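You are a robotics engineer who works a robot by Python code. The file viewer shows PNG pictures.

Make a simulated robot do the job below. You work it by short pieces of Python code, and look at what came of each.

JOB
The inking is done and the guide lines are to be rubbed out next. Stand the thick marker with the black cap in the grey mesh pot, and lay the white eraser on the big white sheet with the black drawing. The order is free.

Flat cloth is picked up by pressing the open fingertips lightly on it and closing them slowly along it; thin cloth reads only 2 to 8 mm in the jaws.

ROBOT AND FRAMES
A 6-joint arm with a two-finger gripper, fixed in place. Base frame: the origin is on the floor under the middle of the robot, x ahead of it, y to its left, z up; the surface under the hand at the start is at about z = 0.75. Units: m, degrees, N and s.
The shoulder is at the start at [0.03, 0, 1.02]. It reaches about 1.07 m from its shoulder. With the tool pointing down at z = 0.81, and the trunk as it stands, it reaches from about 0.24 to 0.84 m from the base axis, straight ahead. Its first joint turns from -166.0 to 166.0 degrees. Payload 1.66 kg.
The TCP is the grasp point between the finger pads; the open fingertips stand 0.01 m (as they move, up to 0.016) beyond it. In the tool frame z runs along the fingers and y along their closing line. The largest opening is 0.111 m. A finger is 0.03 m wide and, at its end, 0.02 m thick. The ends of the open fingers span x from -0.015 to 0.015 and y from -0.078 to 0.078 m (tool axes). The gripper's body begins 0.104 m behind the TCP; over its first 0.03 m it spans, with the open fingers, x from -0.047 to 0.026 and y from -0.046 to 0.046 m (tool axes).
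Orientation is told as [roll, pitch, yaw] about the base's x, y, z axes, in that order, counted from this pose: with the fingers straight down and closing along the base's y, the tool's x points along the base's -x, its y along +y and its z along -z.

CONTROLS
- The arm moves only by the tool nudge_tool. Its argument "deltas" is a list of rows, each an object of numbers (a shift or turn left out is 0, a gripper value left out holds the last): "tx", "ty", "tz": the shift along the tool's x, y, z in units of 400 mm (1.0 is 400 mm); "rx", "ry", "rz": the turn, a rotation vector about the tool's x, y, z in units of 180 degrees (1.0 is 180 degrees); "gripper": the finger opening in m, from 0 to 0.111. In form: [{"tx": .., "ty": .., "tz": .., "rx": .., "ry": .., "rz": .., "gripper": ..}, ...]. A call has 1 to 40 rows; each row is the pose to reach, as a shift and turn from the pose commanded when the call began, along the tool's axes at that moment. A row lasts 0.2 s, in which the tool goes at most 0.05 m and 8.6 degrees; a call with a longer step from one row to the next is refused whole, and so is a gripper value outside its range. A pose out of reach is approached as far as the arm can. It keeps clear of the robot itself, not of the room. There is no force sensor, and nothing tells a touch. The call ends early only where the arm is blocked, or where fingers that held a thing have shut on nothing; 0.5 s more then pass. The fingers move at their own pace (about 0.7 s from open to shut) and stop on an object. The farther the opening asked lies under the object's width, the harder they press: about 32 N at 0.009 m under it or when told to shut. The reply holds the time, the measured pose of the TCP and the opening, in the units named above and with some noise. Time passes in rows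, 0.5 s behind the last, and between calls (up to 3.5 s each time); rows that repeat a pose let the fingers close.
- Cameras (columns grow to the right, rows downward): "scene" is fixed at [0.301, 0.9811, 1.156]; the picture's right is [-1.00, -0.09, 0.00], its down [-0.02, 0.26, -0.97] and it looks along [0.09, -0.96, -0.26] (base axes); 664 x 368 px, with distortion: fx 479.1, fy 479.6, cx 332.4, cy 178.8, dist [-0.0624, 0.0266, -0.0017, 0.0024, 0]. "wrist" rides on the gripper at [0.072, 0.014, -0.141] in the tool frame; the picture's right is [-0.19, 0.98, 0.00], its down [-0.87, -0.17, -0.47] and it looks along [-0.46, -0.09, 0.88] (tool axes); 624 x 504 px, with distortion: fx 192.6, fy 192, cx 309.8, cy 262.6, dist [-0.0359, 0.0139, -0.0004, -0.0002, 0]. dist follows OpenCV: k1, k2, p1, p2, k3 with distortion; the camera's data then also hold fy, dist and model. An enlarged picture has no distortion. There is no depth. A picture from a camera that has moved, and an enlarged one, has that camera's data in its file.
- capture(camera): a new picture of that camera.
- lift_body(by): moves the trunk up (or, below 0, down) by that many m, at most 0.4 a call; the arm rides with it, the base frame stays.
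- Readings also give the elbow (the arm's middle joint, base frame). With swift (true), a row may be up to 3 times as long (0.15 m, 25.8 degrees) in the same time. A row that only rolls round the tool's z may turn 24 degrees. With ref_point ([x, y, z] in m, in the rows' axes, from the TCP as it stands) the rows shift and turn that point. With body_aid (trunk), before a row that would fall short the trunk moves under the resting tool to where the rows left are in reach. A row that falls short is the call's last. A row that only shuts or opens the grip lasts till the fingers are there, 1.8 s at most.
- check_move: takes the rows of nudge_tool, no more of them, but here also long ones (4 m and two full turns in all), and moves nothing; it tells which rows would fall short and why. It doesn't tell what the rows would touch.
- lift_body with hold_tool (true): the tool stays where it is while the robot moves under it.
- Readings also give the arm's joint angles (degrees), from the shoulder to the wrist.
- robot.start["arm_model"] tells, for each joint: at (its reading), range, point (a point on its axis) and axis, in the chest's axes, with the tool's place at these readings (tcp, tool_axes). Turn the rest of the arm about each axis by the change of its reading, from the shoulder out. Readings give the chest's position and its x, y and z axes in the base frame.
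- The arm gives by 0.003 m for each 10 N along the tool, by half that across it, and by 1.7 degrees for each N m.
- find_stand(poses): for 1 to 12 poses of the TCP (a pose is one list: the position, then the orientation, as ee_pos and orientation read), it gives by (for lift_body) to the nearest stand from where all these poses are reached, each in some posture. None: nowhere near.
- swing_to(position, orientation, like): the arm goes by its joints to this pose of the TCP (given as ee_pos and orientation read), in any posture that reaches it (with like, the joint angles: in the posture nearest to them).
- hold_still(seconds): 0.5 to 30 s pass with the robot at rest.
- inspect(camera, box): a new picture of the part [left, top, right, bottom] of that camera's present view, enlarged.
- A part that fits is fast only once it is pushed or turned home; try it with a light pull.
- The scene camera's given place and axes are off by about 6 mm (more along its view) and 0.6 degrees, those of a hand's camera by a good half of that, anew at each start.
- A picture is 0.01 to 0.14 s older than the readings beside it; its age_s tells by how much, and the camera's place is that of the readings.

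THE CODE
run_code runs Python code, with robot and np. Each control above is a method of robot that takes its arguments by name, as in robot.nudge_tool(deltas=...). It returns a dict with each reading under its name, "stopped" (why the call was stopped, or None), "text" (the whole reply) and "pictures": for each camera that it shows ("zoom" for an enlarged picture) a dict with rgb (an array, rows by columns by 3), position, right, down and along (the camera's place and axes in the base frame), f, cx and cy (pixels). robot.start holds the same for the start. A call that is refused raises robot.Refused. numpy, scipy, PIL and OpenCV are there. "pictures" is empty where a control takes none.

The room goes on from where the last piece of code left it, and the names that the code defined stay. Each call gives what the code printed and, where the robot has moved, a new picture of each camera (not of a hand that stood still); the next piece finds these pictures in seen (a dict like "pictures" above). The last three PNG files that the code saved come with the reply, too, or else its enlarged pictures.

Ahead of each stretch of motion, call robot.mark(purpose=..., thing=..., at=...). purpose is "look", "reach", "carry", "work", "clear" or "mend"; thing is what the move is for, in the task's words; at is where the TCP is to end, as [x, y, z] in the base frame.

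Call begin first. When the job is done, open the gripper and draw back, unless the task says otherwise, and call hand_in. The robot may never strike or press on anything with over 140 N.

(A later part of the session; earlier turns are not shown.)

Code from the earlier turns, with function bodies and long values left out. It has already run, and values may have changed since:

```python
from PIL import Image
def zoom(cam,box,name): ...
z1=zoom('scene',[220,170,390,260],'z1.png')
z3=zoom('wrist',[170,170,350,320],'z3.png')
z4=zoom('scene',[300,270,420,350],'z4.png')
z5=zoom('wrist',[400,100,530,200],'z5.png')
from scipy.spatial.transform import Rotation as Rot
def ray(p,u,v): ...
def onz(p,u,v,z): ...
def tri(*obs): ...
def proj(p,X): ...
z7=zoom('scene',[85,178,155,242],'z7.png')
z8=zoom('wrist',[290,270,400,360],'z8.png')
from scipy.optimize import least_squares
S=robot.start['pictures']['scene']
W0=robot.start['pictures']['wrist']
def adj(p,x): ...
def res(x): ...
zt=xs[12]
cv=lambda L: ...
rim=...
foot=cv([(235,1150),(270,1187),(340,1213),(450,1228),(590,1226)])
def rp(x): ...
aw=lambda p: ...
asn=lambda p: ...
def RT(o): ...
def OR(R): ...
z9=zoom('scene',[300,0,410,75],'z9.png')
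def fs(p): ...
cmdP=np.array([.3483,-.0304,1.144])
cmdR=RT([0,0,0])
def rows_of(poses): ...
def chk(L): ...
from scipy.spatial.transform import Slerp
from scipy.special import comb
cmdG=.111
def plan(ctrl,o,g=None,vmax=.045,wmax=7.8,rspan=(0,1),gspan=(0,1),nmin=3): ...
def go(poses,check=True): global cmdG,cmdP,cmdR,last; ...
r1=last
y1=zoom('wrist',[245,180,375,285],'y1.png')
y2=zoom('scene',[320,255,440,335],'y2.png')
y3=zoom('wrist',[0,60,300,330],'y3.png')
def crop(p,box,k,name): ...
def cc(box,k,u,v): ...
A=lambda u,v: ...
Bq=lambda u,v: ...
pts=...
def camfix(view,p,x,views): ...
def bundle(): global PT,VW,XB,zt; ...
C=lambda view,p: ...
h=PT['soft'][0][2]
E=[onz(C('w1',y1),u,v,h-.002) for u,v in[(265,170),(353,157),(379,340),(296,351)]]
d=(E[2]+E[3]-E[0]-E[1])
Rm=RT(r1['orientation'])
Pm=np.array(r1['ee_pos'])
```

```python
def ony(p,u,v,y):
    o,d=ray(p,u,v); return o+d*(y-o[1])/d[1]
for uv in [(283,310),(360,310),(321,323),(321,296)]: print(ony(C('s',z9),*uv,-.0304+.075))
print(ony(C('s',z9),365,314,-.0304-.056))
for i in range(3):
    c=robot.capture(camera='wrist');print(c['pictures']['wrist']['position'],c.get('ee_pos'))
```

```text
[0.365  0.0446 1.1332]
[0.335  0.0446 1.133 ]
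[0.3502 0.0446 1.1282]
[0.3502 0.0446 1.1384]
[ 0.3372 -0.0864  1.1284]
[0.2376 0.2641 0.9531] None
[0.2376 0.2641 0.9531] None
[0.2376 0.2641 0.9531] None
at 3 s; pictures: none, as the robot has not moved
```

```python
robot.mark(purpose='reach',thing='white eraser',at=[.295,.306,.768])
tgt=cmdP+(np.array([.2950,.3058,.7678])-np.array(last['ee_pos']))
L=plan([tgt],[0,0,44.2],.042,vmax=.025)
L+=[(L[-1][0],L[-1][1],.012)]
r=go(L)
y4=zoom('scene',[320,270,440,350],'y4.png');y5=zoom('wrist',[245,190,375,295],'y5.png')
```

```text
5 rows; cmd [0.2933 0.3046 0.7706] [ 0.   0.  44.2]
time: 5.3
ee_pos: [0.2929, 0.3039, 0.772]
orientation: [0.3, -0.1, 44.3]
gripper_width: 0.0177
joint angles: [-49.0, 29.6, 0.0, 160.2, 0.3, 89.9, 4.7]
elbow: [0.15, 0.1402, 1.3485]
joints allow a turn about the tool's z of: [160.0, -170.0]
trunk travel left (down, up): [-0.017, 0.573]
chest position: [-0.0014, 0.0001, 1.0199]
chest axes: [[1.0, 0.0, 0.0001], [0.0, 1.0, -0.0001], [-0.0001, 0.0001, 1.0]]
{'position': array([0.301 , 0.9811, 1.156 ]), 'right': array([-0.9957, -0.0926,  0.    ]), 'down': array([-0.0241,  0.2588, -0.9656]), 'along': array([ 0.0894, -0.9615, -0.26  ]), 'f': 2174.9, 'cx': 114.3, 'cy': -415.2, 'age_s': 0.022} (370, 664, 3)
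{'position': array([0.2329, 0.2635, 0.9121]), 'right': array([-0.5512,  0.8344,  0.0054]), 'down': array([0.737 , 0.4838, 0.472 ]), 'along': array([ 0.3911,  0.2641, -0.8816]), 'f': 913.0, 'cx': 310.9, 'cy': 348.1, 'age_s': 0.029} (503, 624, 3)
at 5 s; pictures: scene, wrist, y4.png, y5.png
```

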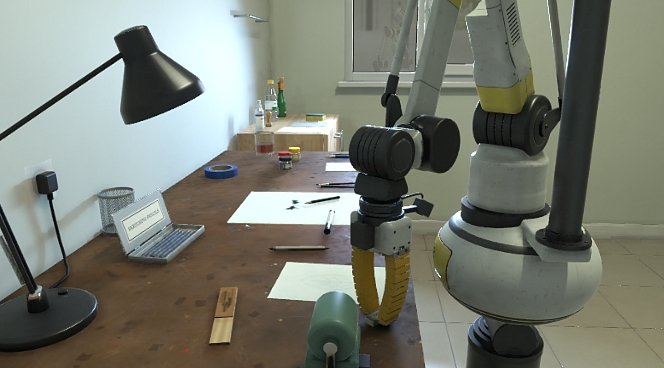

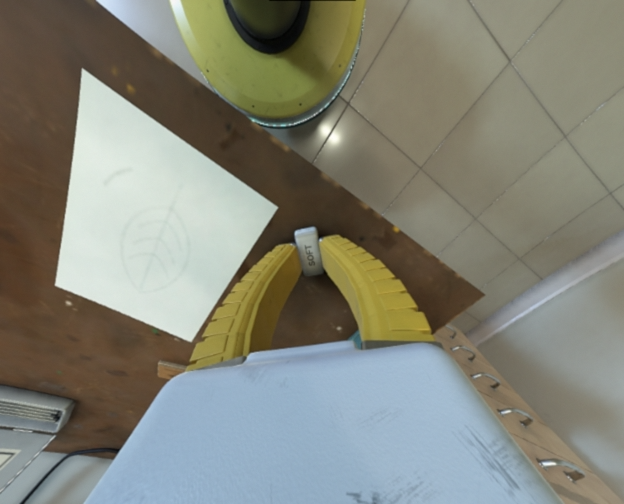

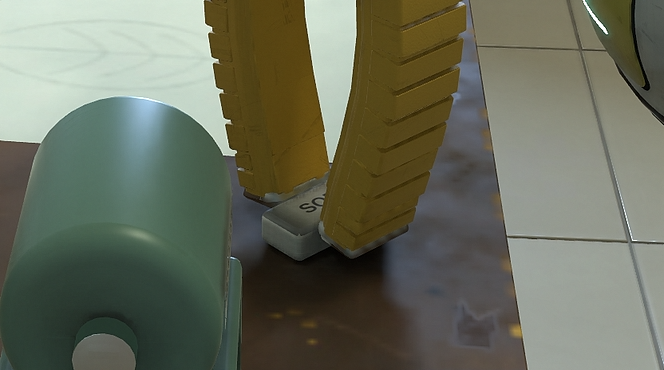

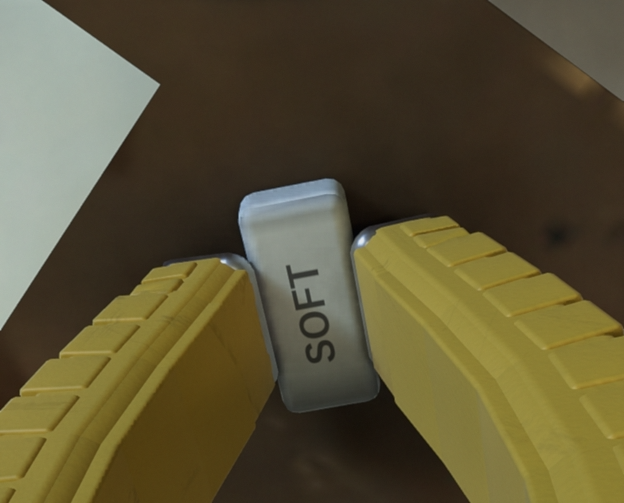

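```python
r2=last;W2=seen['wrist']
y6=zoom('scene',[345,292,420,338],'y6.png')
crop(y4,(230,160,430,280),6,'c.png')
Rm=RT(r2['orientation']);Pm=np.array(r2['ee_pos'])
def onplane(p,u,v,P,n):
    o,d=ray(p,u,v); return o+d*((P-o)@n)/(d@n)
for uv in [(320,229),(326,241),(352,258),(270,203),(244,196)]:
    X=onplane(C('s',y4),*uv,Pm-.016*Rm[:,0],Rm[:,0]);print(uv,X,Rm.T@(X-Pm))
```

```text
{'position': array([0.301 , 0.9811, 1.156 ]), 'right': array([-0.9957, -0.0926,  0.    ]), 'down': array([-0.0241,  0.2588, -0.9656]), 'along': array([ 0.0894, -0.9615, -0.26  ]), 'f': 3778.3, 'cx': -65.5, 'cy': -896.1, 'age_s': 0.022} (370, 664, 3)
(320, 229) [0.297  0.3227 0.7541] [-0.016   0.0105  0.018 ]
(326, 241) [0.2949 0.3248 0.7509] [-0.016   0.0135  0.0212]
(352, 258) [0.2863 0.3336 0.7504] [-0.016   0.0258  0.0218]
(270, 203) [0.3142 0.305  0.7527] [-0.016  -0.0141  0.0193]
(244, 196) [0.3235 0.2955 0.7494] [-0.016  -0.0275  0.0225]
at 5 s; pictures: y6.png, c.png
```

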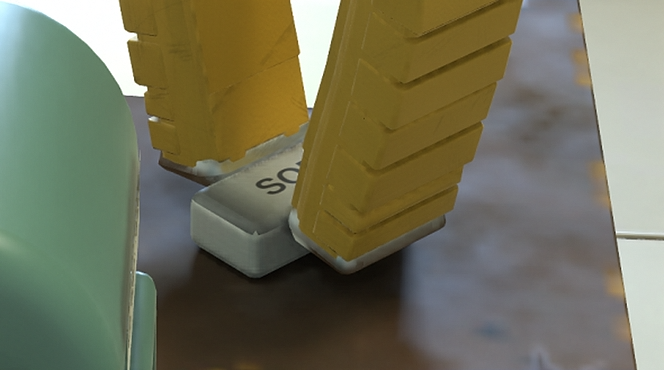

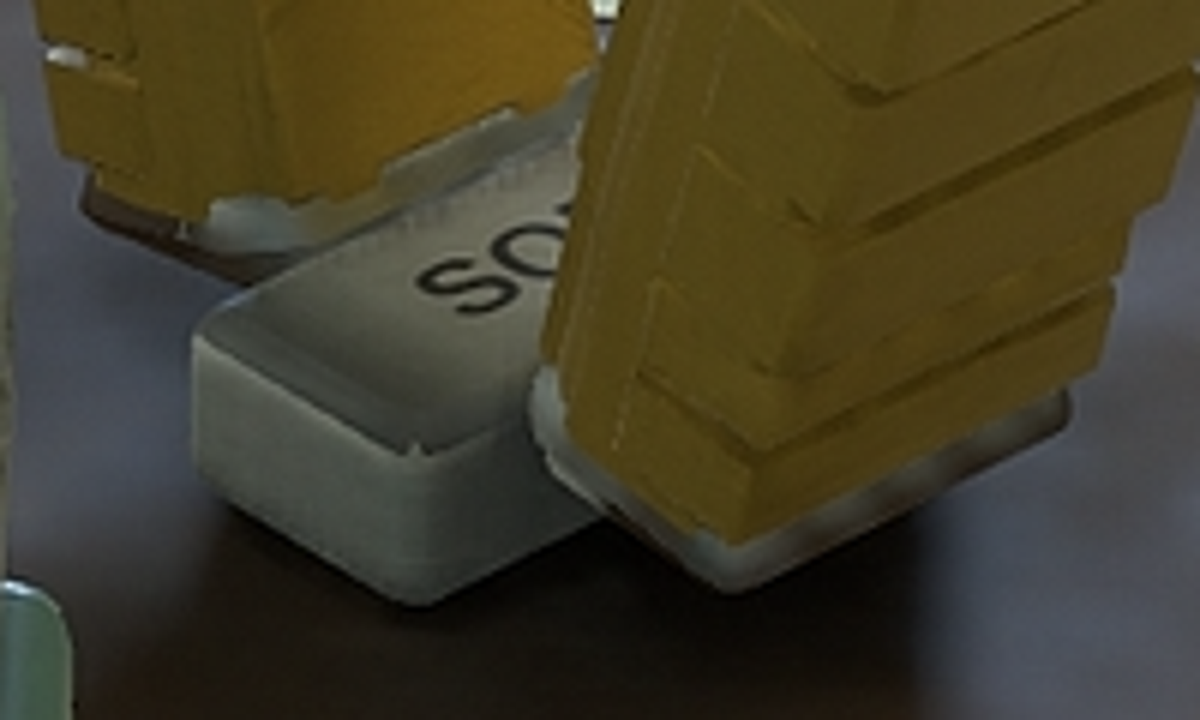

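```python
robot.mark(purpose='carry',thing='white eraser',at=[.59,-.19,.773])
r=go(plan([cmdP+[0.002,-0.004,.025]],cmdR,vmax=.03,nmin=2))
if r['gripper_width']>.0165:
    r=go(plan([[.31,.27,.87],[.59,-.17,.88],[.59,-.19,.84],[.59,-.19,.787]],[0,0,89],rspan=(0,.8)))
x1=zoom('scene',[215,160,375,250],'x1.png');x2=zoom('wrist',[245,190,375,295],'x2.png')
```

```text
3 rows; cmd [0.2953 0.3006 0.7956] [ 0.   0.  44.2]
time: 6.4
ee_pos: [0.2939, 0.3003, 0.7941]
orientation: [0.3, 0.0, 44.3]
gripper_width: 0.0165
joint angles: [-48.5, 24.9, 0.0, 155.7, 0.3, 89.9, 4.2]
elbow: [0.1351, 0.1184, 1.3579]
joints allow a turn about the tool's z of: [160.0, -170.0]
trunk travel left (down, up): [-0.017, 0.573]
chest position: [-0.0013, 0.0001, 1.0198]
chest axes: [[1.0, 0.0, 0.0], [0.0, 1.0, -0.0001], [0.0, 0.0001, 1.0]]
{'position': array([0.301 , 0.9811, 1.156 ]), 'right': array([-0.9957, -0.0926,  0.    ]), 'down': array([-0.0241,  0.2588, -0.9656]), 'along': array([ 0.0894, -0.9615, -0.26  ]), 'f': 1960.7, 'cx': 486.6, 'cy': 77.1, 'age_s': 0.035} (370, 664, 3)
{'position': array([0.2328, 0.2608, 0.9352]), 'right': array([-0.5506,  0.8348,  0.0041]), 'down': array([0.7371, 0.4837, 0.4719]), 'along': array([ 0.392 ,  0.2628, -0.8816]), 'f': 913.0, 'cx': 310.9, 'cy': 348.1, 'age_s': 0.042} (503, 624, 3)
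at 6 s; pictures: scene, wrist, x1.png, x2.png
```

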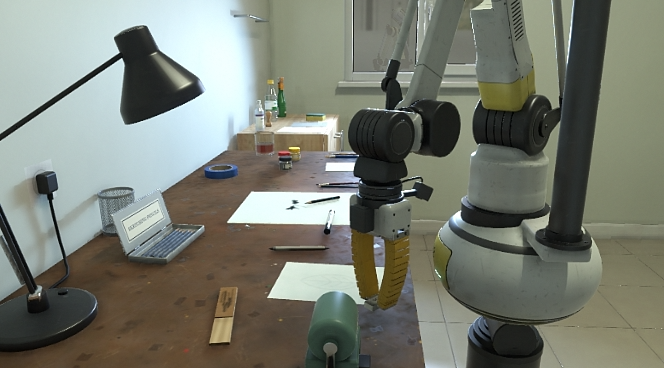

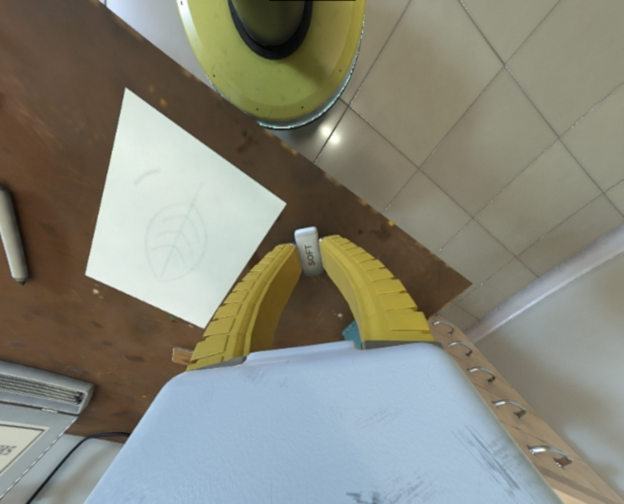

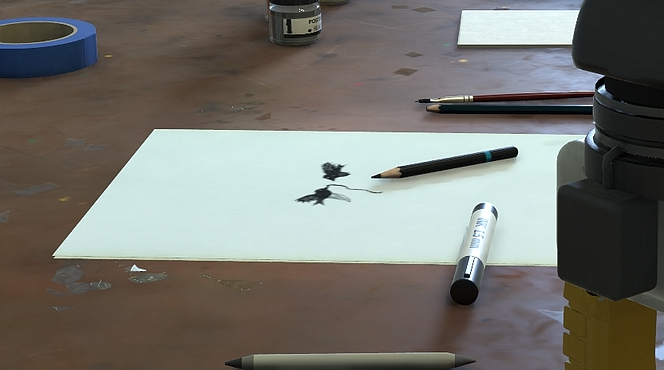

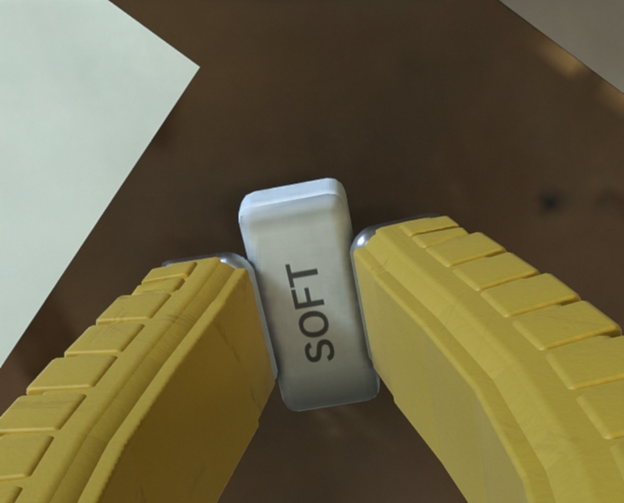

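```python
robot.mark(purpose='carry',thing='white eraser',at=[.59,-.19,.773])
L=plan([[.31,.27,.87],[.59,-.17,.88],[.59,-.19,.84],[.59,-.19,.780]],[0,0,89],rspan=(0,.8))
L.append((np.array([.59,-.19,.7735]),L[-1][1],L[-1][2]))
r=go(L)
x1=zoom('scene',[225,180,305,230],'x1.png');x2=zoom('wrist',[245,190,375,295],'x2.png')
```

```text
17 rows; cmd [ 0.59   -0.19    0.7735] [ 0.  0. 89.]
time: 10.6
ee_pos: [0.5892, -0.1919, 0.7752]
orientation: [0.2, 0.1, 88.9]
gripper_width: 0.0121
joint angles: [18.9, 44.9, 0.0, 138.9, -0.1, 90.1, -108.0]
elbow: [0.2792, -0.0835, 1.2855]
joints allow a turn about the tool's z of: [280.0, -60.0]
trunk travel left (down, up): [-0.018, 0.572]
chest position: [-0.0015, -0.0, 1.0198]
chest axes: [[1.0, 0.0, 0.0002], [0.0, 1.0, -0.0001], [-0.0002, 0.0001, 1.0]]
stopped in row 17: the held thing left the tool; the commanded pose is now the measured one
{'position': array([0.301 , 0.9811, 1.156 ]), 'right': array([-0.9957, -0.0926,  0.    ]), 'down': array([-0.0241,  0.2588, -0.9656]), 'along': array([ 0.0894, -0.9615, -0.26  ]), 'f': 3527.3, 'cx': 830.6, 'cy': -9.0, 'age_s': 0.034} (370, 664, 3)
{'position': array([ 0.5745, -0.2636,  0.9175]), 'right': array([-0.9783,  0.2074,  0.0011]), 'down': array([0.1835, 0.8634, 0.4701]), 'along': array([ 0.0966,  0.46  , -0.8827]), 'f': 913.0, 'cx': 310.9, 'cy': 348.1, 'age_s': 0.041} (503, 624, 3)
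at 11 s; pictures: scene, wrist, x1.png, x2.png
```

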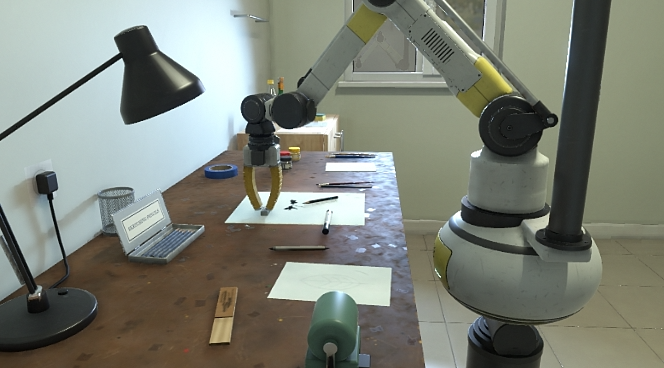

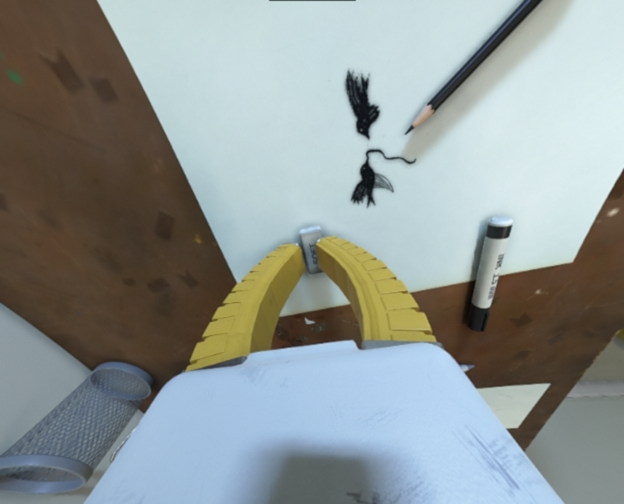

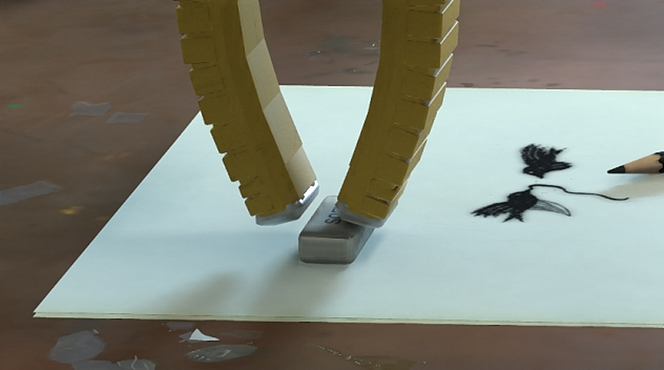

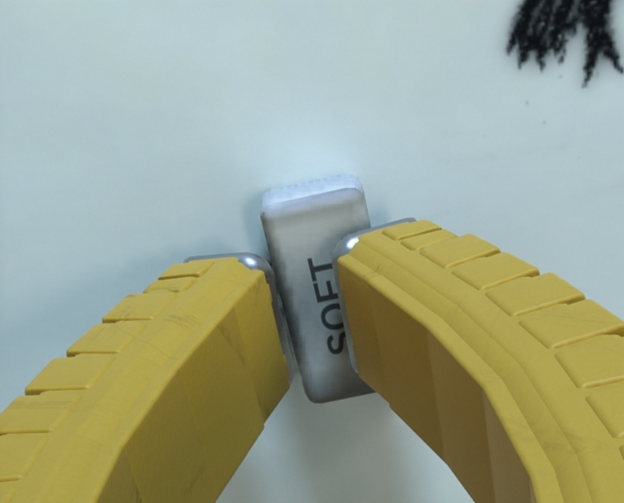

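```python
r3=last;W3=seen['wrist'];S3=seen['scene']
cmdP=np.array([.5893,-.1917,.7757]);cmdR=RT([.2,.05,88.9])
v1=zoom('wrist',[420,195,600,345],'v1.png');v2=zoom('wrist',[0,350,170,503],'v2.png');v3=zoom('wrist',[330,50,470,220],'v3.png')
```

```text
{'position': array([ 0.5745, -0.2636,  0.9175]), 'right': array([-0.9783,  0.2074,  0.0011]), 'down': array([0.1835, 0.8634, 0.4701]), 'along': array([ 0.0966,  0.46  , -0.8827]), 'f': 628.7, 'cx': -348.2, 'cy': 226.1, 'age_s': 0.041} (503, 624, 3)
{'position': array([ 0.5745, -0.2636,  0.9175]), 'right': array([-0.9783,  0.2074,  0.0011]), 'down': array([0.1835, 0.8634, 0.4701]), 'along': array([ 0.0966,  0.46  , -0.8827]), 'f': 615.5, 'cx': 1029.8, 'cy': -278.9, 'age_s': 0.041} (503, 624, 3)
{'position': array([ 0.5745, -0.2636,  0.9175]), 'right': array([-0.9783,  0.2074,  0.0011]), 'down': array([0.1835, 0.8634, 0.4701]), 'along': array([ 0.0966,  0.46  , -0.8827]), 'f': 552.8, 'cx': 47.5, 'cy': 625.8, 'age_s': 0.041} (503, 624, 3)
at 11 s; pictures: v1.png, v2.png, v3.png
```

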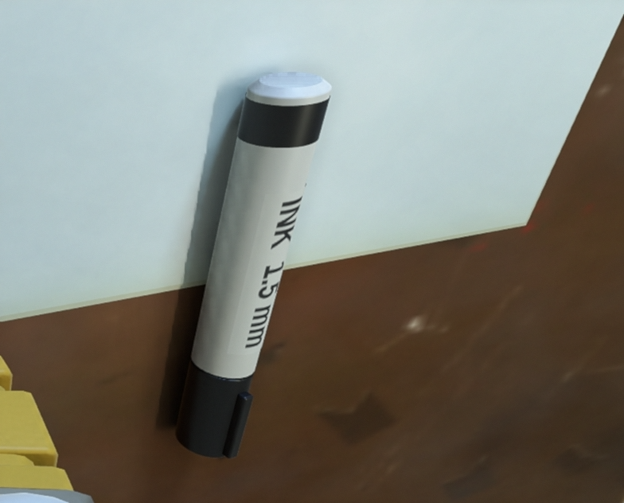

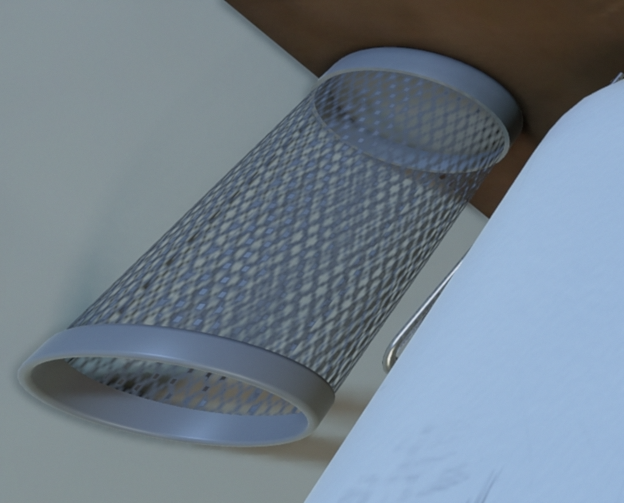

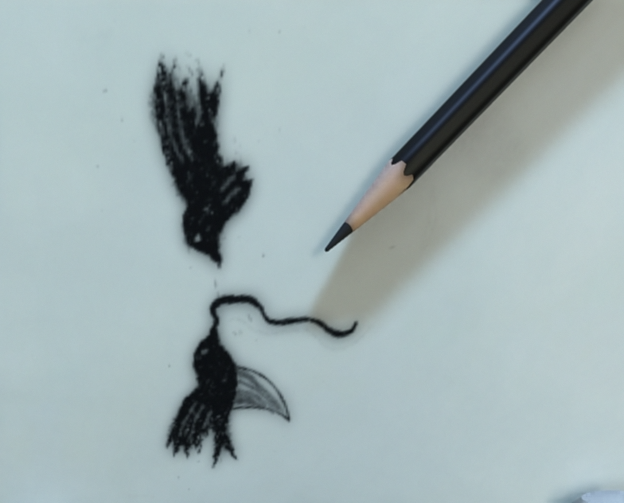

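```python
v4=zoom('scene',[295,200,375,245],'v4.png');v5=zoom('scene',[240,192,290,220],'v5.png')
```

```text
{'position': array([0.301 , 0.9811, 1.156 ]), 'right': array([-0.9957, -0.0926,  0.    ]), 'down': array([-0.0241,  0.2588, -0.9656]), 'along': array([ 0.0894, -0.9615, -0.26  ]), 'f': 3928.9, 'cx': 310.8, 'cy': -173.7, 'age_s': 0.034} (370, 664, 3)
{'position': array([0.301 , 0.9811, 1.156 ]), 'right': array([-0.9957, -0.0926,  0.    ]), 'down': array([-0.0241,  0.2588, -0.9656]), 'along': array([ 0.0894, -0.9615, -0.26  ]), 'f': 6293.4, 'cx': 1220.0, 'cy': -173.4, 'age_s': 0.034} (370, 664, 3)
at 11 s; pictures: v4.png, v5.png
```

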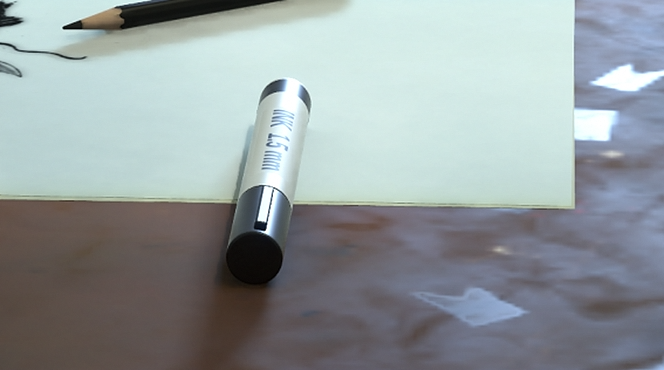

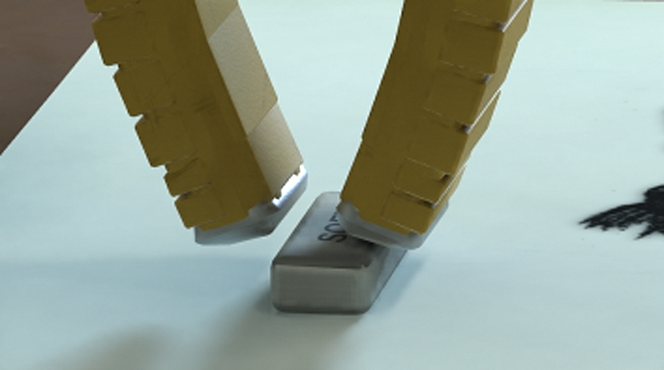

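```python
pts['big1'][0].append(('w3',v1,527,224));pts['pen'][0].append(('w3',v3,325,252))
pts['line']=([('s',v4,86,57),('w0',z3,276,279),('w3',v3,356,322)],0.001)
pts['wing']=([('s',x1,571,216),('w0',z3,304,292),('w3',v3,289,421)],0.001)
pts['sm1'][0].append(('w2',y5,160,85))
bundle()
print('tail',tri((C('w3',v1),291,80),(C('w0',z3),310,193)))
print('capend',tri((C('s',v4),254,258),(C('w0',z3),467,166)),onz(C('w3',v1),204,437,zt+.0102))
print('capjoin',onz(C('w3',v1),222,362,zt+.0102))
rimw=[(17,378),(40,405),(100,426),(170,442),(240,448),(290,442),(316,422),(290,395),(230,373),(160,359),(90,353),(45,358)]
footw=[(335,63),(360,50),(400,47),(450,58),(495,81),(520,108)]
def rp(x):
    f=lambda p,L,z,R:[np.linalg.norm(onz(p,u,v,z)[:2]-x[:2])-R for u,v in L]
    return np.array(f(C('s',z7),rim,x[2],x[3])+f(C('s',z7),foot,x[5],x[4])+f(C('w3',v2),rimw,x[2],x[3])+f(C('w3',v2),footw,x[5],x[4]))
s=least_squares(rp,[.91,-.04,.85,.045,.04,zt]);print(s.x,s.fun);pot=s.x
print('wall',onz(C('w3',v2),225,0,zt),onz(C('w3',v2),318,77,zt),onz(C('s',z7),145,369,zt))
```

```text
[ 0.0002 -0.0016 -0.0036 -0.0035 -0.0084 -0.0014  0.0002 -0.0004 -0.0024
  0.0063  0.0054 -0.0037  0.7443 -0.0002 -0.0001 -0.0004 -0.0013  0.0027
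 -0.0002  0.0002  0.0001  0.0001  0.001  -0.     -0.0001 -0.0001  0.0003
 -0.      0.0004  0.0001  0.0001  0.     -0.0002  0.0004  0.      0.0007
  0.0015] 28.951967681893702 sd zt 0.0034203182677212686
big1 [ 0.3208 -0.1204  0.7452] [0.0005, 0.0004, 0.0003]
big2 [ 0.669  -0.1121  0.7456] [0.0006, 0.0006]
big3 [ 0.329  -0.3942  0.7456] [0.0006, 0.0006]
st1 [0.5268 0.0491 0.7487] [0.0003, 0.0002, 0.0004]
st2 [0.3969 0.035  0.7485] [0.0005, 0.0005, 0.0002]
pen [ 0.4981 -0.2699  0.7484] [0.0007, 0.0001, 0.0008]
sm1 [0.2752 0.2613 0.7444] [0.0003, 0.0007, 0.0004, 0.0002]
sm2 [0.2674 0.1121 0.7437] [0.0002, 0.0004, 0.0003]
sm3 [0.4791 0.1009 0.7442] [0.001, 0.0007, 0.0007]
sm4 [0.4852 0.2511 0.745 ] [0.0005, 0.0004, 0.0004]
soft [0.2935 0.3072 0.7558] [0.0002, 0.0002, 0.0]
tin [ 0.8118 -0.0611  0.8446] [0.0006, 0.0006]
line [ 0.4898 -0.2509  0.7449] [0.0024, 0.0013, 0.0013]
wing [ 0.5079 -0.2286  0.745 ] [0.0023, 0.0014, 0.001]
tail (array([ 0.4128, -0.1893,  0.7531]), [0.0016, 0.0016])
capend (array([ 0.4146, -0.0518,  0.7523]), [0.0003, 0.0003]) [ 0.4119 -0.055   0.7545]
capjoin [ 0.4129 -0.0906  0.7545]
[ 0.9081 -0.0345  0.8436  0.0421  0.0415  0.7465] [-0.001  -0.0005  0.0001  0.0021  0.0019  0.0001 -0.0016 -0.0019 -0.0016
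  0.001   0.001   0.0011  0.0008  0.001  -0.      0.0001 -0.0009 -0.0012
 -0.0009 -0.0006 -0.0012  0.0012 -0.0001  0.0008  0.0003 -0.0016 -0.0009
  0.0009  0.0005 -0.0004 -0.0005 -0.0015 -0.0002  0.0003  0.0012  0.0011
  0.0007  0.0004]
wall [ 0.9477 -0.1141  0.7443] [ 0.9477 -0.0607  0.7443] [0.9487 0.0375 0.7443]
at 11 s; pictures: none, as the robot has not moved
```

```python
print(onz(C('s',z1),28,214,zt),onz(C('s',x1),34,315,zt))
print(onz(C('s',z1),575,223,zt),onz(C('s',v4),575,208,zt))
print(onz(C('s',z1),418,247,zt+.01),onz(C('s',v4),254,258,zt+.01))
print(onz(C('s',z1),330,139,zt+.004),onz(C('s',v4),62,28,zt+.004))
n1=zoom('scene',[220,170,390,260],'n1.png')
Image.fromarray(np.vstack([z1['rgb'],n1['rgb']])).save('cmp.png')
d=np.abs(S['rgb'].astype(int)-S3['rgb']).max(2);Image.fromarray(np.clip(d*3,0,255).astype('uint8')).resize((1328,736)).save('d.png')
```

```text
[ 0.6695 -0.1149  0.7443] [ 0.6746 -0.1139  0.7443]
[ 0.3204 -0.1227  0.7443] [ 0.3266 -0.1201  0.7443]
[ 0.4116 -0.0485  0.7543] [ 0.4144 -0.0469  0.7543]
[ 0.4976 -0.2711  0.7483] [ 0.5033 -0.2709  0.7483]
{'position': array([0.301 , 0.9811, 1.156 ]), 'right': array([-0.9957, -0.0926,  0.    ]), 'down': array([-0.0241,  0.2588, -0.9656]), 'along': array([ 0.0894, -0.9615, -0.26  ]), 'f': 1861.0, 'cx': 439.9, 'cy': 43.4, 'age_s': 0.034} (370, 664, 3)
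at 11 s; pictures: n1.png, cmp.png, d.png
```

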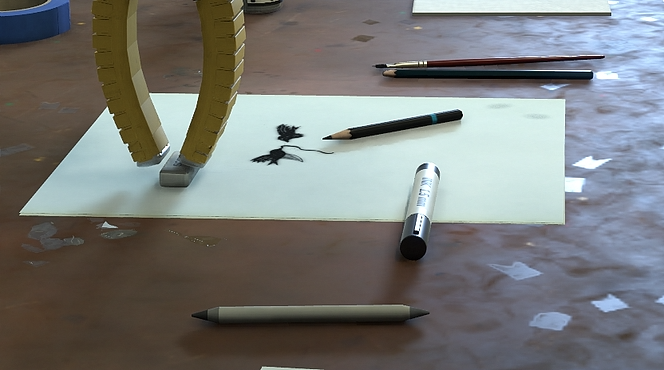

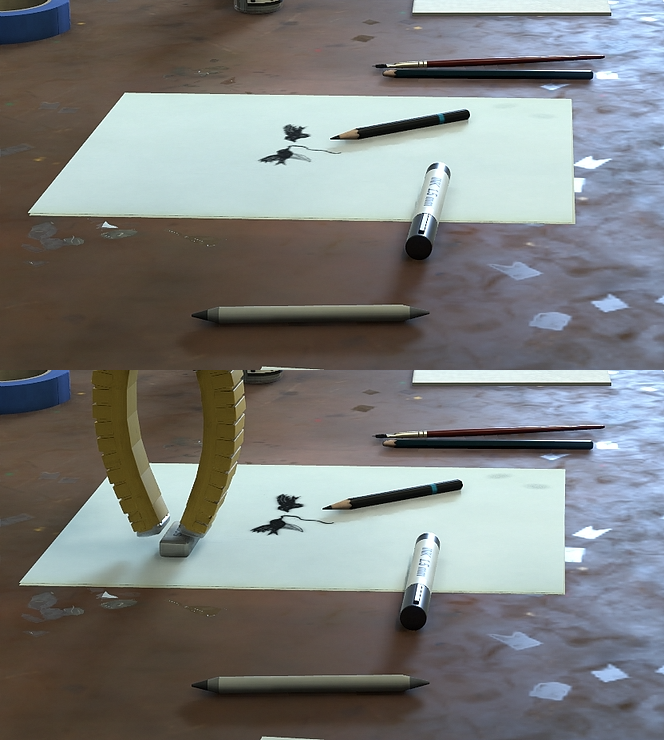

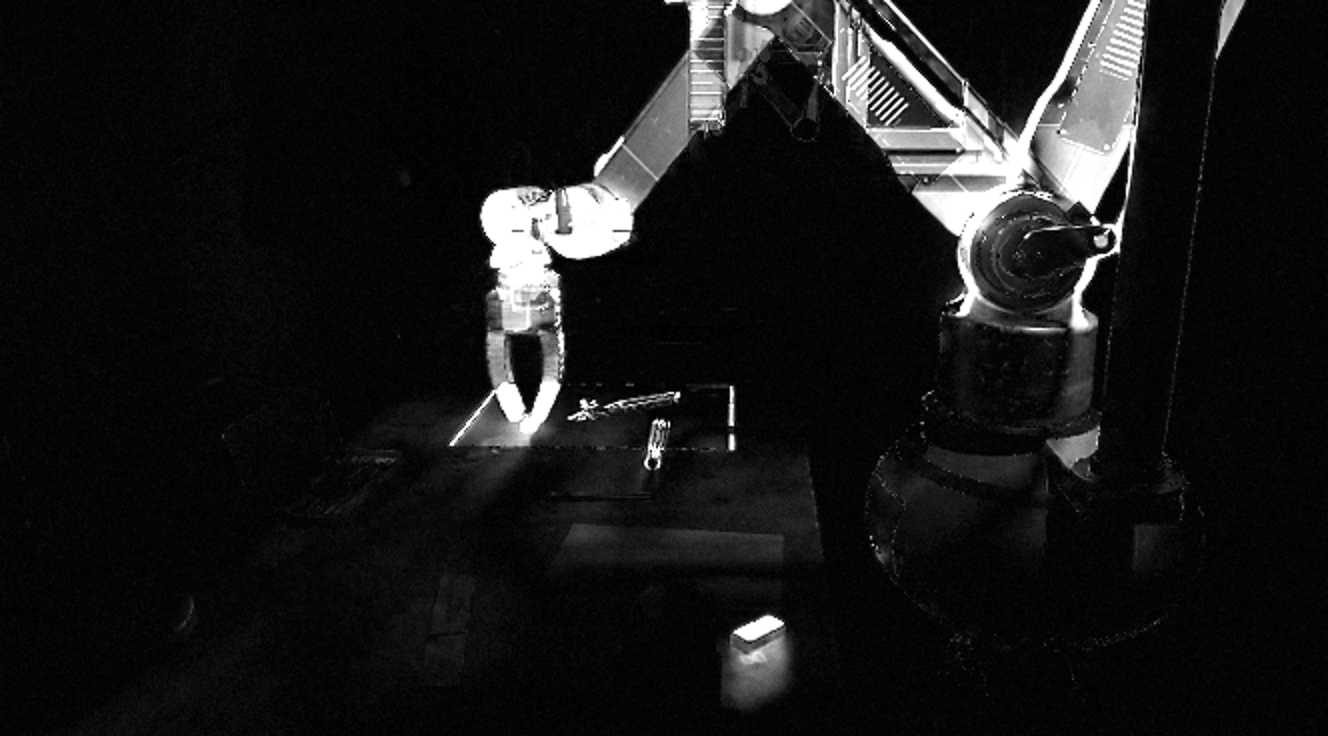

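```python
pts['big1'][0].pop();pts['pen'][0].pop()
pts['big1b']=([('s',v4,575,207),('w3',v1,527,224)],0.001)
pts['penb']=([('s',v4,62,28),('w3',v3,325,252)],None)
pts['line']=([('s',v4,86,57),('w3',v3,356,322)],0.0015)
pts['wing']=([('s',x1,571,216),('w3',v3,289,421)],0.0015)
bundle()
print('tail',onz(C('w3',v1),291,80,zt+.0105),onz(C('s',v4),286,100,zt+.0105))
print('capend',onz(C('s',v4),254,258,zt+.0098),onz(C('w3',v1),204,437,zt+.0098))
print('capjoin',onz(C('w3',v1),222,362,zt+.01),onz(C('s',v4),263,211,zt+.01))
s=least_squares(rp,[.91,-.04,.85,.045,.04,zt]);print(s.x,s.fun);pot=s.x
print('wall',onz(C('w3',v2),225,0,zt),onz(C('w3',v2),318,77,zt),onz(C('s',z7),145,369,zt))
for t in (20,22,25): print(t,chk([[.42,-.069,.81,0,t,90],[.42,-.069,.766,0,t,90]]))
```

```text
[ 0.0024 -0.0032 -0.0027 -0.0034 -0.0088 -0.0031 -0.002  -0.0007 -0.0022
  0.0059  0.0022 -0.0013  0.7445 -0.0002 -0.     -0.     -0.0003  0.0013
 -0.0002  0.0001 -0.0001  0.0002  0.0007  0.0003  0.0004 -0.0001  0.0001
 -0.      0.0002  0.0001  0.0001  0.0001 -0.     -0.0001  0.     -0.0001
  0.0002] 11.183491010761623 sd zt 0.003327108452031858
big1 [ 0.3209 -0.1233  0.7453] [0.0002, 0.0002]
big2 [ 0.6698 -0.1162  0.7456] [0.0003, 0.0003]
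big3 [ 0.3285 -0.3972  0.7458] [0.0, 0.0]
st1 [0.5277 0.0457 0.7488] [0.0002, 0.0003, 0.0005]
st2 [0.3975 0.032  0.7487] [0.0003, 0.0004, 0.0002]
pen [ 0.4977 -0.2734  0.7489] [0.0002, 0.0002]
sm1 [0.2763 0.2587 0.7445] [0.0004, 0.0008, 0.0003, 0.0001]
sm2 [0.2682 0.1096 0.7439] [0.0002, 0.0005, 0.0003]
sm3 [0.4801 0.0977 0.7443] [0.0011, 0.0008, 0.0006]
sm4 [0.4866 0.248  0.745 ] [0.0006, 0.0005, 0.0005]
soft [0.2948 0.3046 0.756 ] [0.0003, 0.0003, 0.0001]
tin [ 0.8131 -0.0655  0.8448] [0.0003, 0.0003]
line [ 0.4922 -0.2514  0.746 ] [0.0, 0.0]
wing [ 0.5103 -0.229   0.7461] [0.0001, 0.0001]
big1b [ 0.327  -0.1208  0.7456] [0.0, 0.0]
penb [ 0.5028 -0.2695  0.7501] [0.0001, 0.0001]
tail [ 0.4199 -0.1891  0.755 ] [ 0.4191 -0.1854  0.755 ]
capend [ 0.4151 -0.0504  0.7543] [ 0.4165 -0.0559  0.7543]
capjoin [ 0.4175 -0.0914  0.7545] [ 0.4164 -0.0875  0.7545]
[ 0.9096 -0.0378  0.8442  0.0421  0.0411  0.7472] [-0.0014 -0.0008 -0.0001  0.002   0.002   0.0004 -0.0012 -0.0015 -0.0011
  0.0014  0.0012  0.0011  0.0006  0.0006 -0.0004  0.0002 -0.0006 -0.0007
 -0.0003  0.0003 -0.0014  0.0014  0.0001  0.0008  0.     -0.002  -0.0011
  0.0011  0.0009 -0.0002 -0.0006 -0.0017  0.0002  0.0001  0.0006  0.0004
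 -0.     -0.0002]
wall [ 0.9512 -0.1163  0.7445] [ 0.9513 -0.0629  0.7445] [0.9506 0.0331 0.7445]
20 every row is in reach
22 every row is in reach
25 every row is in reach
at 11 s; pictures: scene, wrist
```

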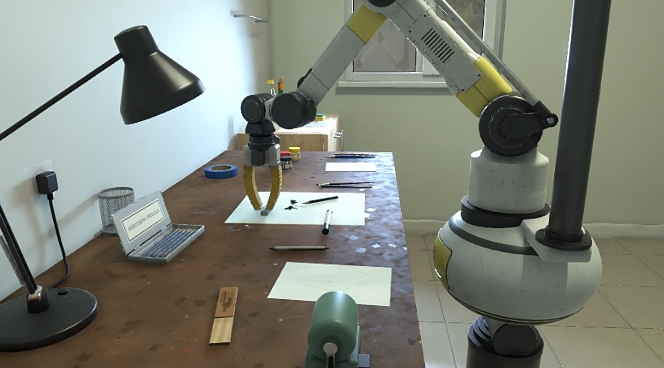

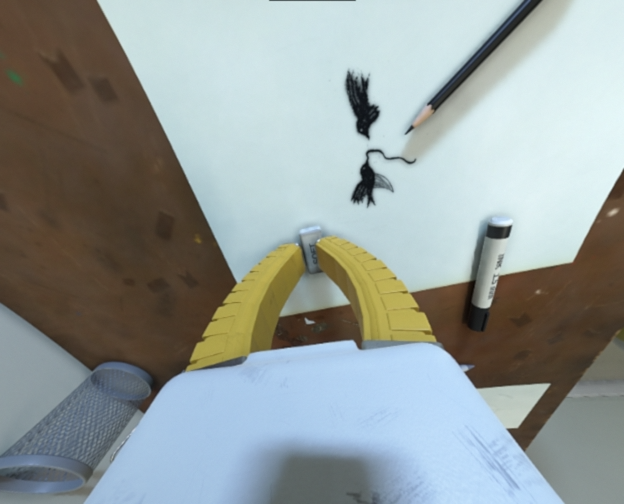

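```python
def plan(ctrl,o,g=None,vmax=.045,wmax=7.8,rspan=(0,1),gspan=(0,1),nmin=3,acc=2.5,dec=4.):
    P=np.array([cmdP]+[np.array(c,float) for c in ctrl]);n=len(P)-1
    R1=RT(o) if np.shape(o)==(3,) else o
    sl=Slerp([0,1],Rot.from_matrix([cmdR,R1])); g1=cmdG if g is None else g
    u=np.linspace(0,1,600); B=np.array([comb(n,i)*u**i*(1-u)**(n-i) for i in range(n+1)]).T@P
    f=lambda x,sp:np.clip((x-sp[0])/(sp[1]-sp[0]),0,1)
    ang=np.degrees(Rot.from_matrix(cmdR.T@R1).magnitude())
    c=np.maximum(np.linalg.norm(np.diff(B,axis=0),axis=1)/vmax,np.diff(f(u,rspan))*ang/wmax)+1e-9
    Cs=np.r_[0,np.cumsum(c)];N=nmin
    while True:
        w=np.minimum(1,np.minimum(np.arange(1,N+1)/acc,(np.arange(N,0,-1)-.5)/dec))
        if w.sum()>=Cs[-1]: break
        N+=1
    us=np.interp(np.cumsum(w)/w.sum()*Cs[-1],Cs,u)
    return [(np.array([np.interp(x,u,B[:,k]) for k in range(3)]),sl(float(f(x,rspan))).as_matrix(),cmdG+(g1-cmdG)*f(x,gspan)) for x in us]
robot.mark(purpose='clear',thing='white eraser',at=[.587,-.19,.805])
r=go(plan([[.587,-.19,.805]],cmdR,.03,gspan=(.4,1),dec=2))
robot.mark(purpose='reach',thing='thick marker with the black cap',at=[.4165,-.069,.77])
r=go(plan([[.54,-.16,.85],[.4165,-.065,.86],[.4165,-.068,.797]],[0,25,91.6],.046,rspan=(0,.85),gspan=(0,.5)))
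r4=last
u1=zoom('wrist',[240,130,390,300],'u1.png');u2=zoom('scene',[295,200,375,245],'u2.png')
```

```text
3 rows; cmd [ 0.587 -0.19   0.805] [ 0.2   0.05 88.9 ]
time: 11.5
ee_pos: [0.5865, -0.1906, 0.8039]
orientation: [0.2, 0.1, 88.9]
gripper_width: 0.0306
joint angles: [18.8, 41.4, 0.0, 135.7, -0.1, 90.2, -107.8]
elbow: [0.2651, -0.0794, 1.3055]
joints allow a turn about the tool's z of: [280.0, -60.0]
trunk travel left (down, up): [-0.018, 0.572]
chest position: [-0.0014, -0.0, 1.0198]
chest axes: [[1.0, 0.0, 0.0001], [0.0, 1.0, -0.0001], [-0.0001, 0.0001, 1.0]]
9 rows; cmd [ 0.4165 -0.068   0.797 ] [ 0.  25.  91.6]
time: 13.6
ee_pos: [0.4176, -0.0679, 0.7949]
orientation: [-0.2, 25.3, 91.7]
gripper_width: 0.0452
joint angles: [-5.7, 28.1, 0.0, 161.8, -25.2, 91.4, -86.4]
elbow: [0.204, 0.017, 1.3533]
joints allow a turn about the tool's z of: [250.0, -80.0]
trunk travel left (down, up): [-0.018, 0.572]
chest position: [-0.0013, -0.0, 1.0198]
chest axes: [[1.0, 0.0, 0.0], [0.0, 1.0, 0.0001], [0.0, -0.0001, 1.0]]
{'position': array([ 0.4023, -0.0743,  0.9536]), 'right': array([-0.9865,  0.1394, -0.0859]), 'down': array([0.1347, 0.9892, 0.058 ]), 'along': array([ 0.0931,  0.0455, -0.9946]), 'f': 559.5, 'cx': 296.3, 'cy': 393.0, 'age_s': 0.034} (503, 624, 3)
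{'position': array([0.301 , 0.9811, 1.156 ]), 'right': array([-0.9957, -0.0926,  0.    ]), 'down': array([-0.0241,  0.2588, -0.9656]), 'along': array([ 0.0894, -0.9615, -0.26  ]), 'f': 3928.9, 'cx': 310.8, 'cy': -173.7, 'age_s': 0.027} (370, 664, 3)
at 14 s; pictures: scene, wrist, u1.png, u2.png
```

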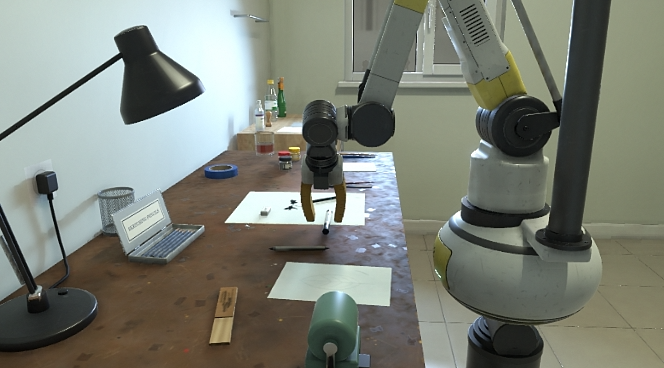

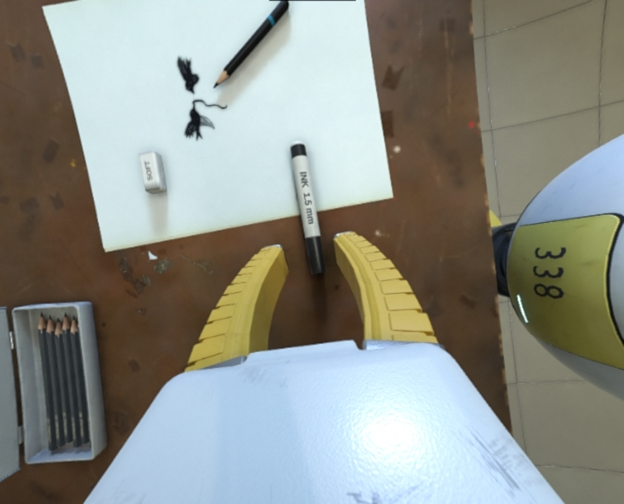

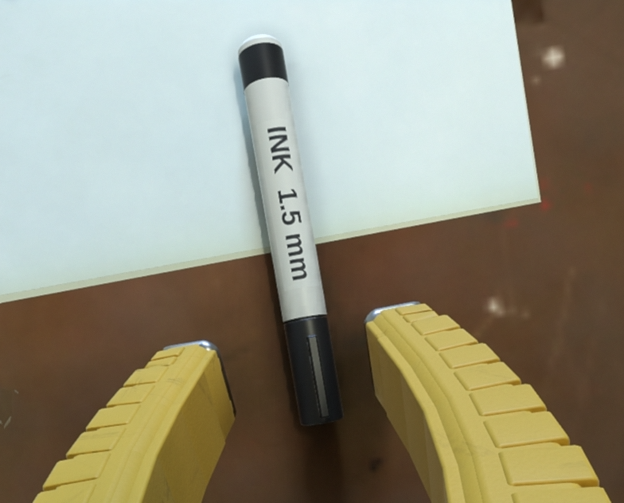

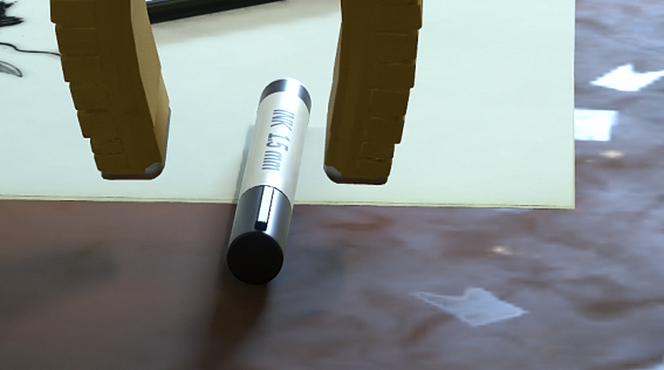

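```python
W4=seen['wrist']
u3=zoom('wrist',[90,40,250,270],'u3.png')
pts['big1b'][0].append(('w4',u1,540,202))
bundle()
Rm=RT(r4['orientation']);Pm=np.array(r4['ee_pos'])
print('TCP from cam',W4['position']-Rm@[.072,.014,-.141])
ce=tri((C('s',u2),254,258),(C('w4',u1),321,423));print('cap end',ce,'tail',onz(C('w4',u1),259,35,zt+.0105))
for a,b in [((163,166),(234,412)),((324,170),(376,398))]:
    X,e=tri((C('s',u2),)+a,(C('w4',u1),)+b);print(X,Rm.T@(X-Pm),e)
print('lowest',ony(C('s',u2),125,179,X[1]),ony(C('s',u2),360,184,X[1]))
print('cap bottom',ony(C('s',u2),254,285,ce[0][1]),ony(C('s',u2),254,231,ce[0][1]))
```

```text
{'position': array([ 0.4023, -0.0743,  0.9536]), 'right': array([-0.9865,  0.1394, -0.0859]), 'down': array([0.1347, 0.9892, 0.058 ]), 'along': array([ 0.0931,  0.0455, -0.9946]), 'f': 410.9, 'cx': 615.8, 'cy': 486.5, 'age_s': 0.034} (503, 624, 3)
[ 0.0022 -0.0037 -0.0005 -0.0036 -0.009  -0.0028 -0.0023  0.0004 -0.0044
  0.0054  0.0023 -0.0017  0.7471 -0.0001  0.      0.     -0.0002  0.0012
 -0.0003  0.0001 -0.0001  0.0002  0.0005  0.0004  0.0004 -0.0001  0.0001
 -0.      0.0002  0.0002  0.      0.     -0.0002 -0.0001 -0.0002 -0.0001
  0.0007  0.0001  0.0002 -0.0001  0.0004 -0.0002 -0.0001] 11.743039517073232 sd zt 0.002579449081779349
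big1 [ 0.3212 -0.1236  0.7479] [0.0001, 0.0001]
big2 [ 0.6701 -0.1164  0.7483] [0.0003, 0.0003]
big3 [ 0.3288 -0.3974  0.7485] [0.0, 0.0]
st1 [0.5279 0.0455 0.7514] [0.0002, 0.0003, 0.0005]
st2 [0.3977 0.0317 0.7512] [0.0003, 0.0004, 0.0002]
pen [ 0.4979 -0.2736  0.7515] [0.0002, 0.0002]
sm1 [0.2765 0.2584 0.747 ] [0.0004, 0.0007, 0.0003, 0.0001]
sm2 [0.2684 0.1093 0.7464] [0.0002, 0.0005, 0.0003]
sm3 [0.4802 0.0975 0.7469] [0.0011, 0.0008, 0.0006]
sm4 [0.4867 0.2477 0.7476] [0.0006, 0.0005, 0.0005]
soft [0.2949 0.3042 0.7585] [0.0003, 0.0003, 0.0001]
tin [ 0.8133 -0.0657  0.8474] [0.0004, 0.0004]
line [ 0.4925 -0.2518  0.7486] [0.0, 0.0]
wing [ 0.5106 -0.2294  0.7487] [0.0001, 0.0001]
big1b [ 0.3272 -0.1215  0.7481] [0.0001, 0.0001, 0.0001]
penb [ 0.5031 -0.2699  0.7527] [0.0001, 0.0001]
TCP from cam [ 0.4166 -0.069   0.7954]
cap end (array([ 0.4155, -0.0539,  0.7557]), [0.0002, 0.0002]) tail [ 0.4181 -0.1921  0.7576]
[ 0.4419 -0.0634  0.779 ] [-0.0102 -0.0244  0.0129] [0.0003, 0.0003]
[ 0.396  -0.0619  0.7795] [-0.0126  0.0214  0.011 ] [0.0004, 0.0004]
lowest [ 0.453  -0.0619  0.7754] [ 0.3863 -0.0619  0.7756]
cap bottom [ 0.4158 -0.0539  0.7476] [ 0.4156 -0.0539  0.7638]
at 14 s; pictures: u3.png
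```

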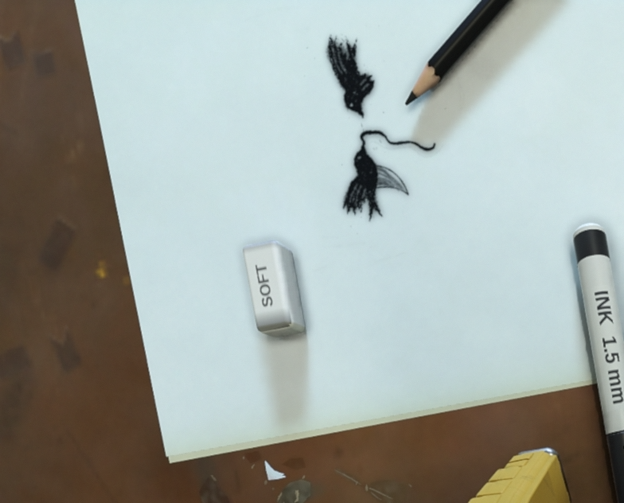

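```python
robot.mark(purpose='reach',thing='thick marker with the black cap',at=[.4145,-.071,.7675])
r=go(plan([[.4145,-.071,.7672]],[0,25,91.2],.032,vmax=.018,dec=2.5,acc=1.5))
r5=last
u4=zoom('scene',[300,210,355,242],'u4.png');u5=zoom('wrist',[240,130,390,300],'u5.png')
```

```text
NOT RUN would fall short: row 4 (row 4: joint 3 at its end (1 is at the shoulder); short by 0.004 m and 0.0 degrees; no clear posture reaches the last pose from here; it does with the tool turned by [-11.0, 9.0, -4.0] degrees about the base axes; with body_aid the robot looks for a place from which the rows are in reach)
{'position': array([0.301 , 0.9811, 1.156 ]), 'right': array([-0.9957, -0.0926,  0.    ]), 'down': array([-0.0241,  0.2588, -0.9656]), 'along': array([ 0.0894, -0.9615, -0.26  ]), 'f': 5521.4, 'cx': 388.6, 'cy': -359.6, 'age_s': 0.027} (370, 664, 3)
{'position': array([ 0.4023, -0.0743,  0.9536]), 'right': array([-0.9865,  0.1394, -0.0859]), 'down': array([0.1347, 0.9892, 0.058 ]), 'along': array([ 0.0931,  0.0455, -0.9946]), 'f': 559.5, 'cx': 296.3, 'cy': 393.0, 'age_s': 0.034} (503, 624, 3)
at 14 s; pictures: scene, wrist, u4.png, u5.png
```

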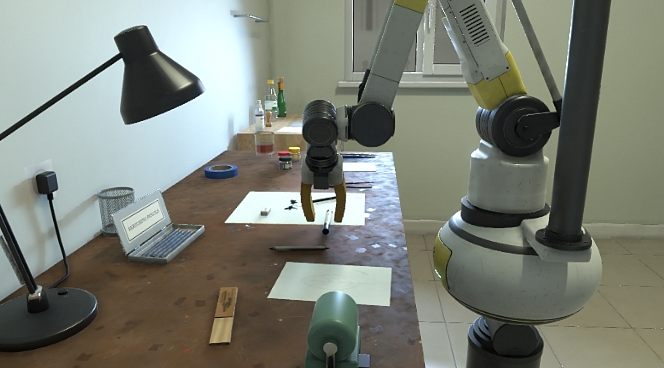

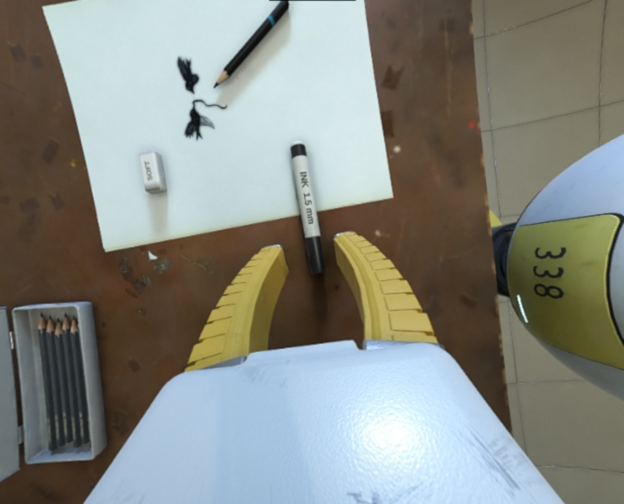

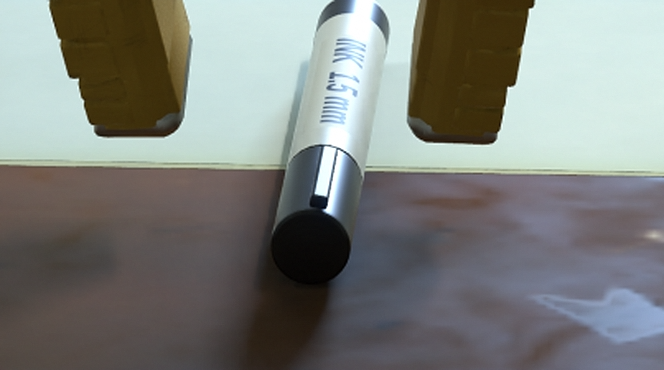

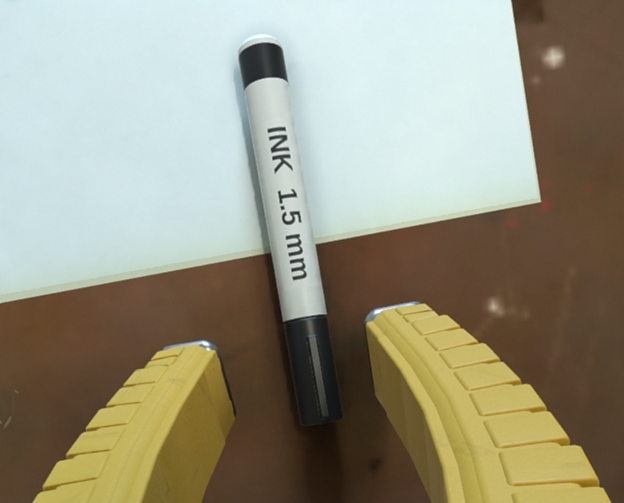

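```python
for t in (22,20,18,16):
    for z in (.766,.762,.758): print(t,z,chk([[.4145,-.072,z,0,t,91.2]])[:110])
```

```text
22 0.766 every row is in reach
22 0.762 would fall short: row 1 (row 1: joint 3 at its end (1 is at the shoulder); short by 0.004 m and 0.0 degrees; n
22 0.758 would fall short: row 1 (row 1: joint 3 at its end (1 is at the shoulder); short by 0.008 m and 1.0 degrees; n
20 0.766 every row is in reach
20 0.762 every row is in reach
20 0.758 would fall short: row 1 (row 1: joint 3 at its end (1 is at the shoulder); short by 0.006 m and 1.0 degrees; n
18 0.766 every row is in reach
18 0.762 every row is in reach
18 0.758 every row is in reach
16 0.766 every row is in reach
16 0.762 every row is in reach
16 0.758 every row is in reach
at 14 s; pictures: scene, wrist
```

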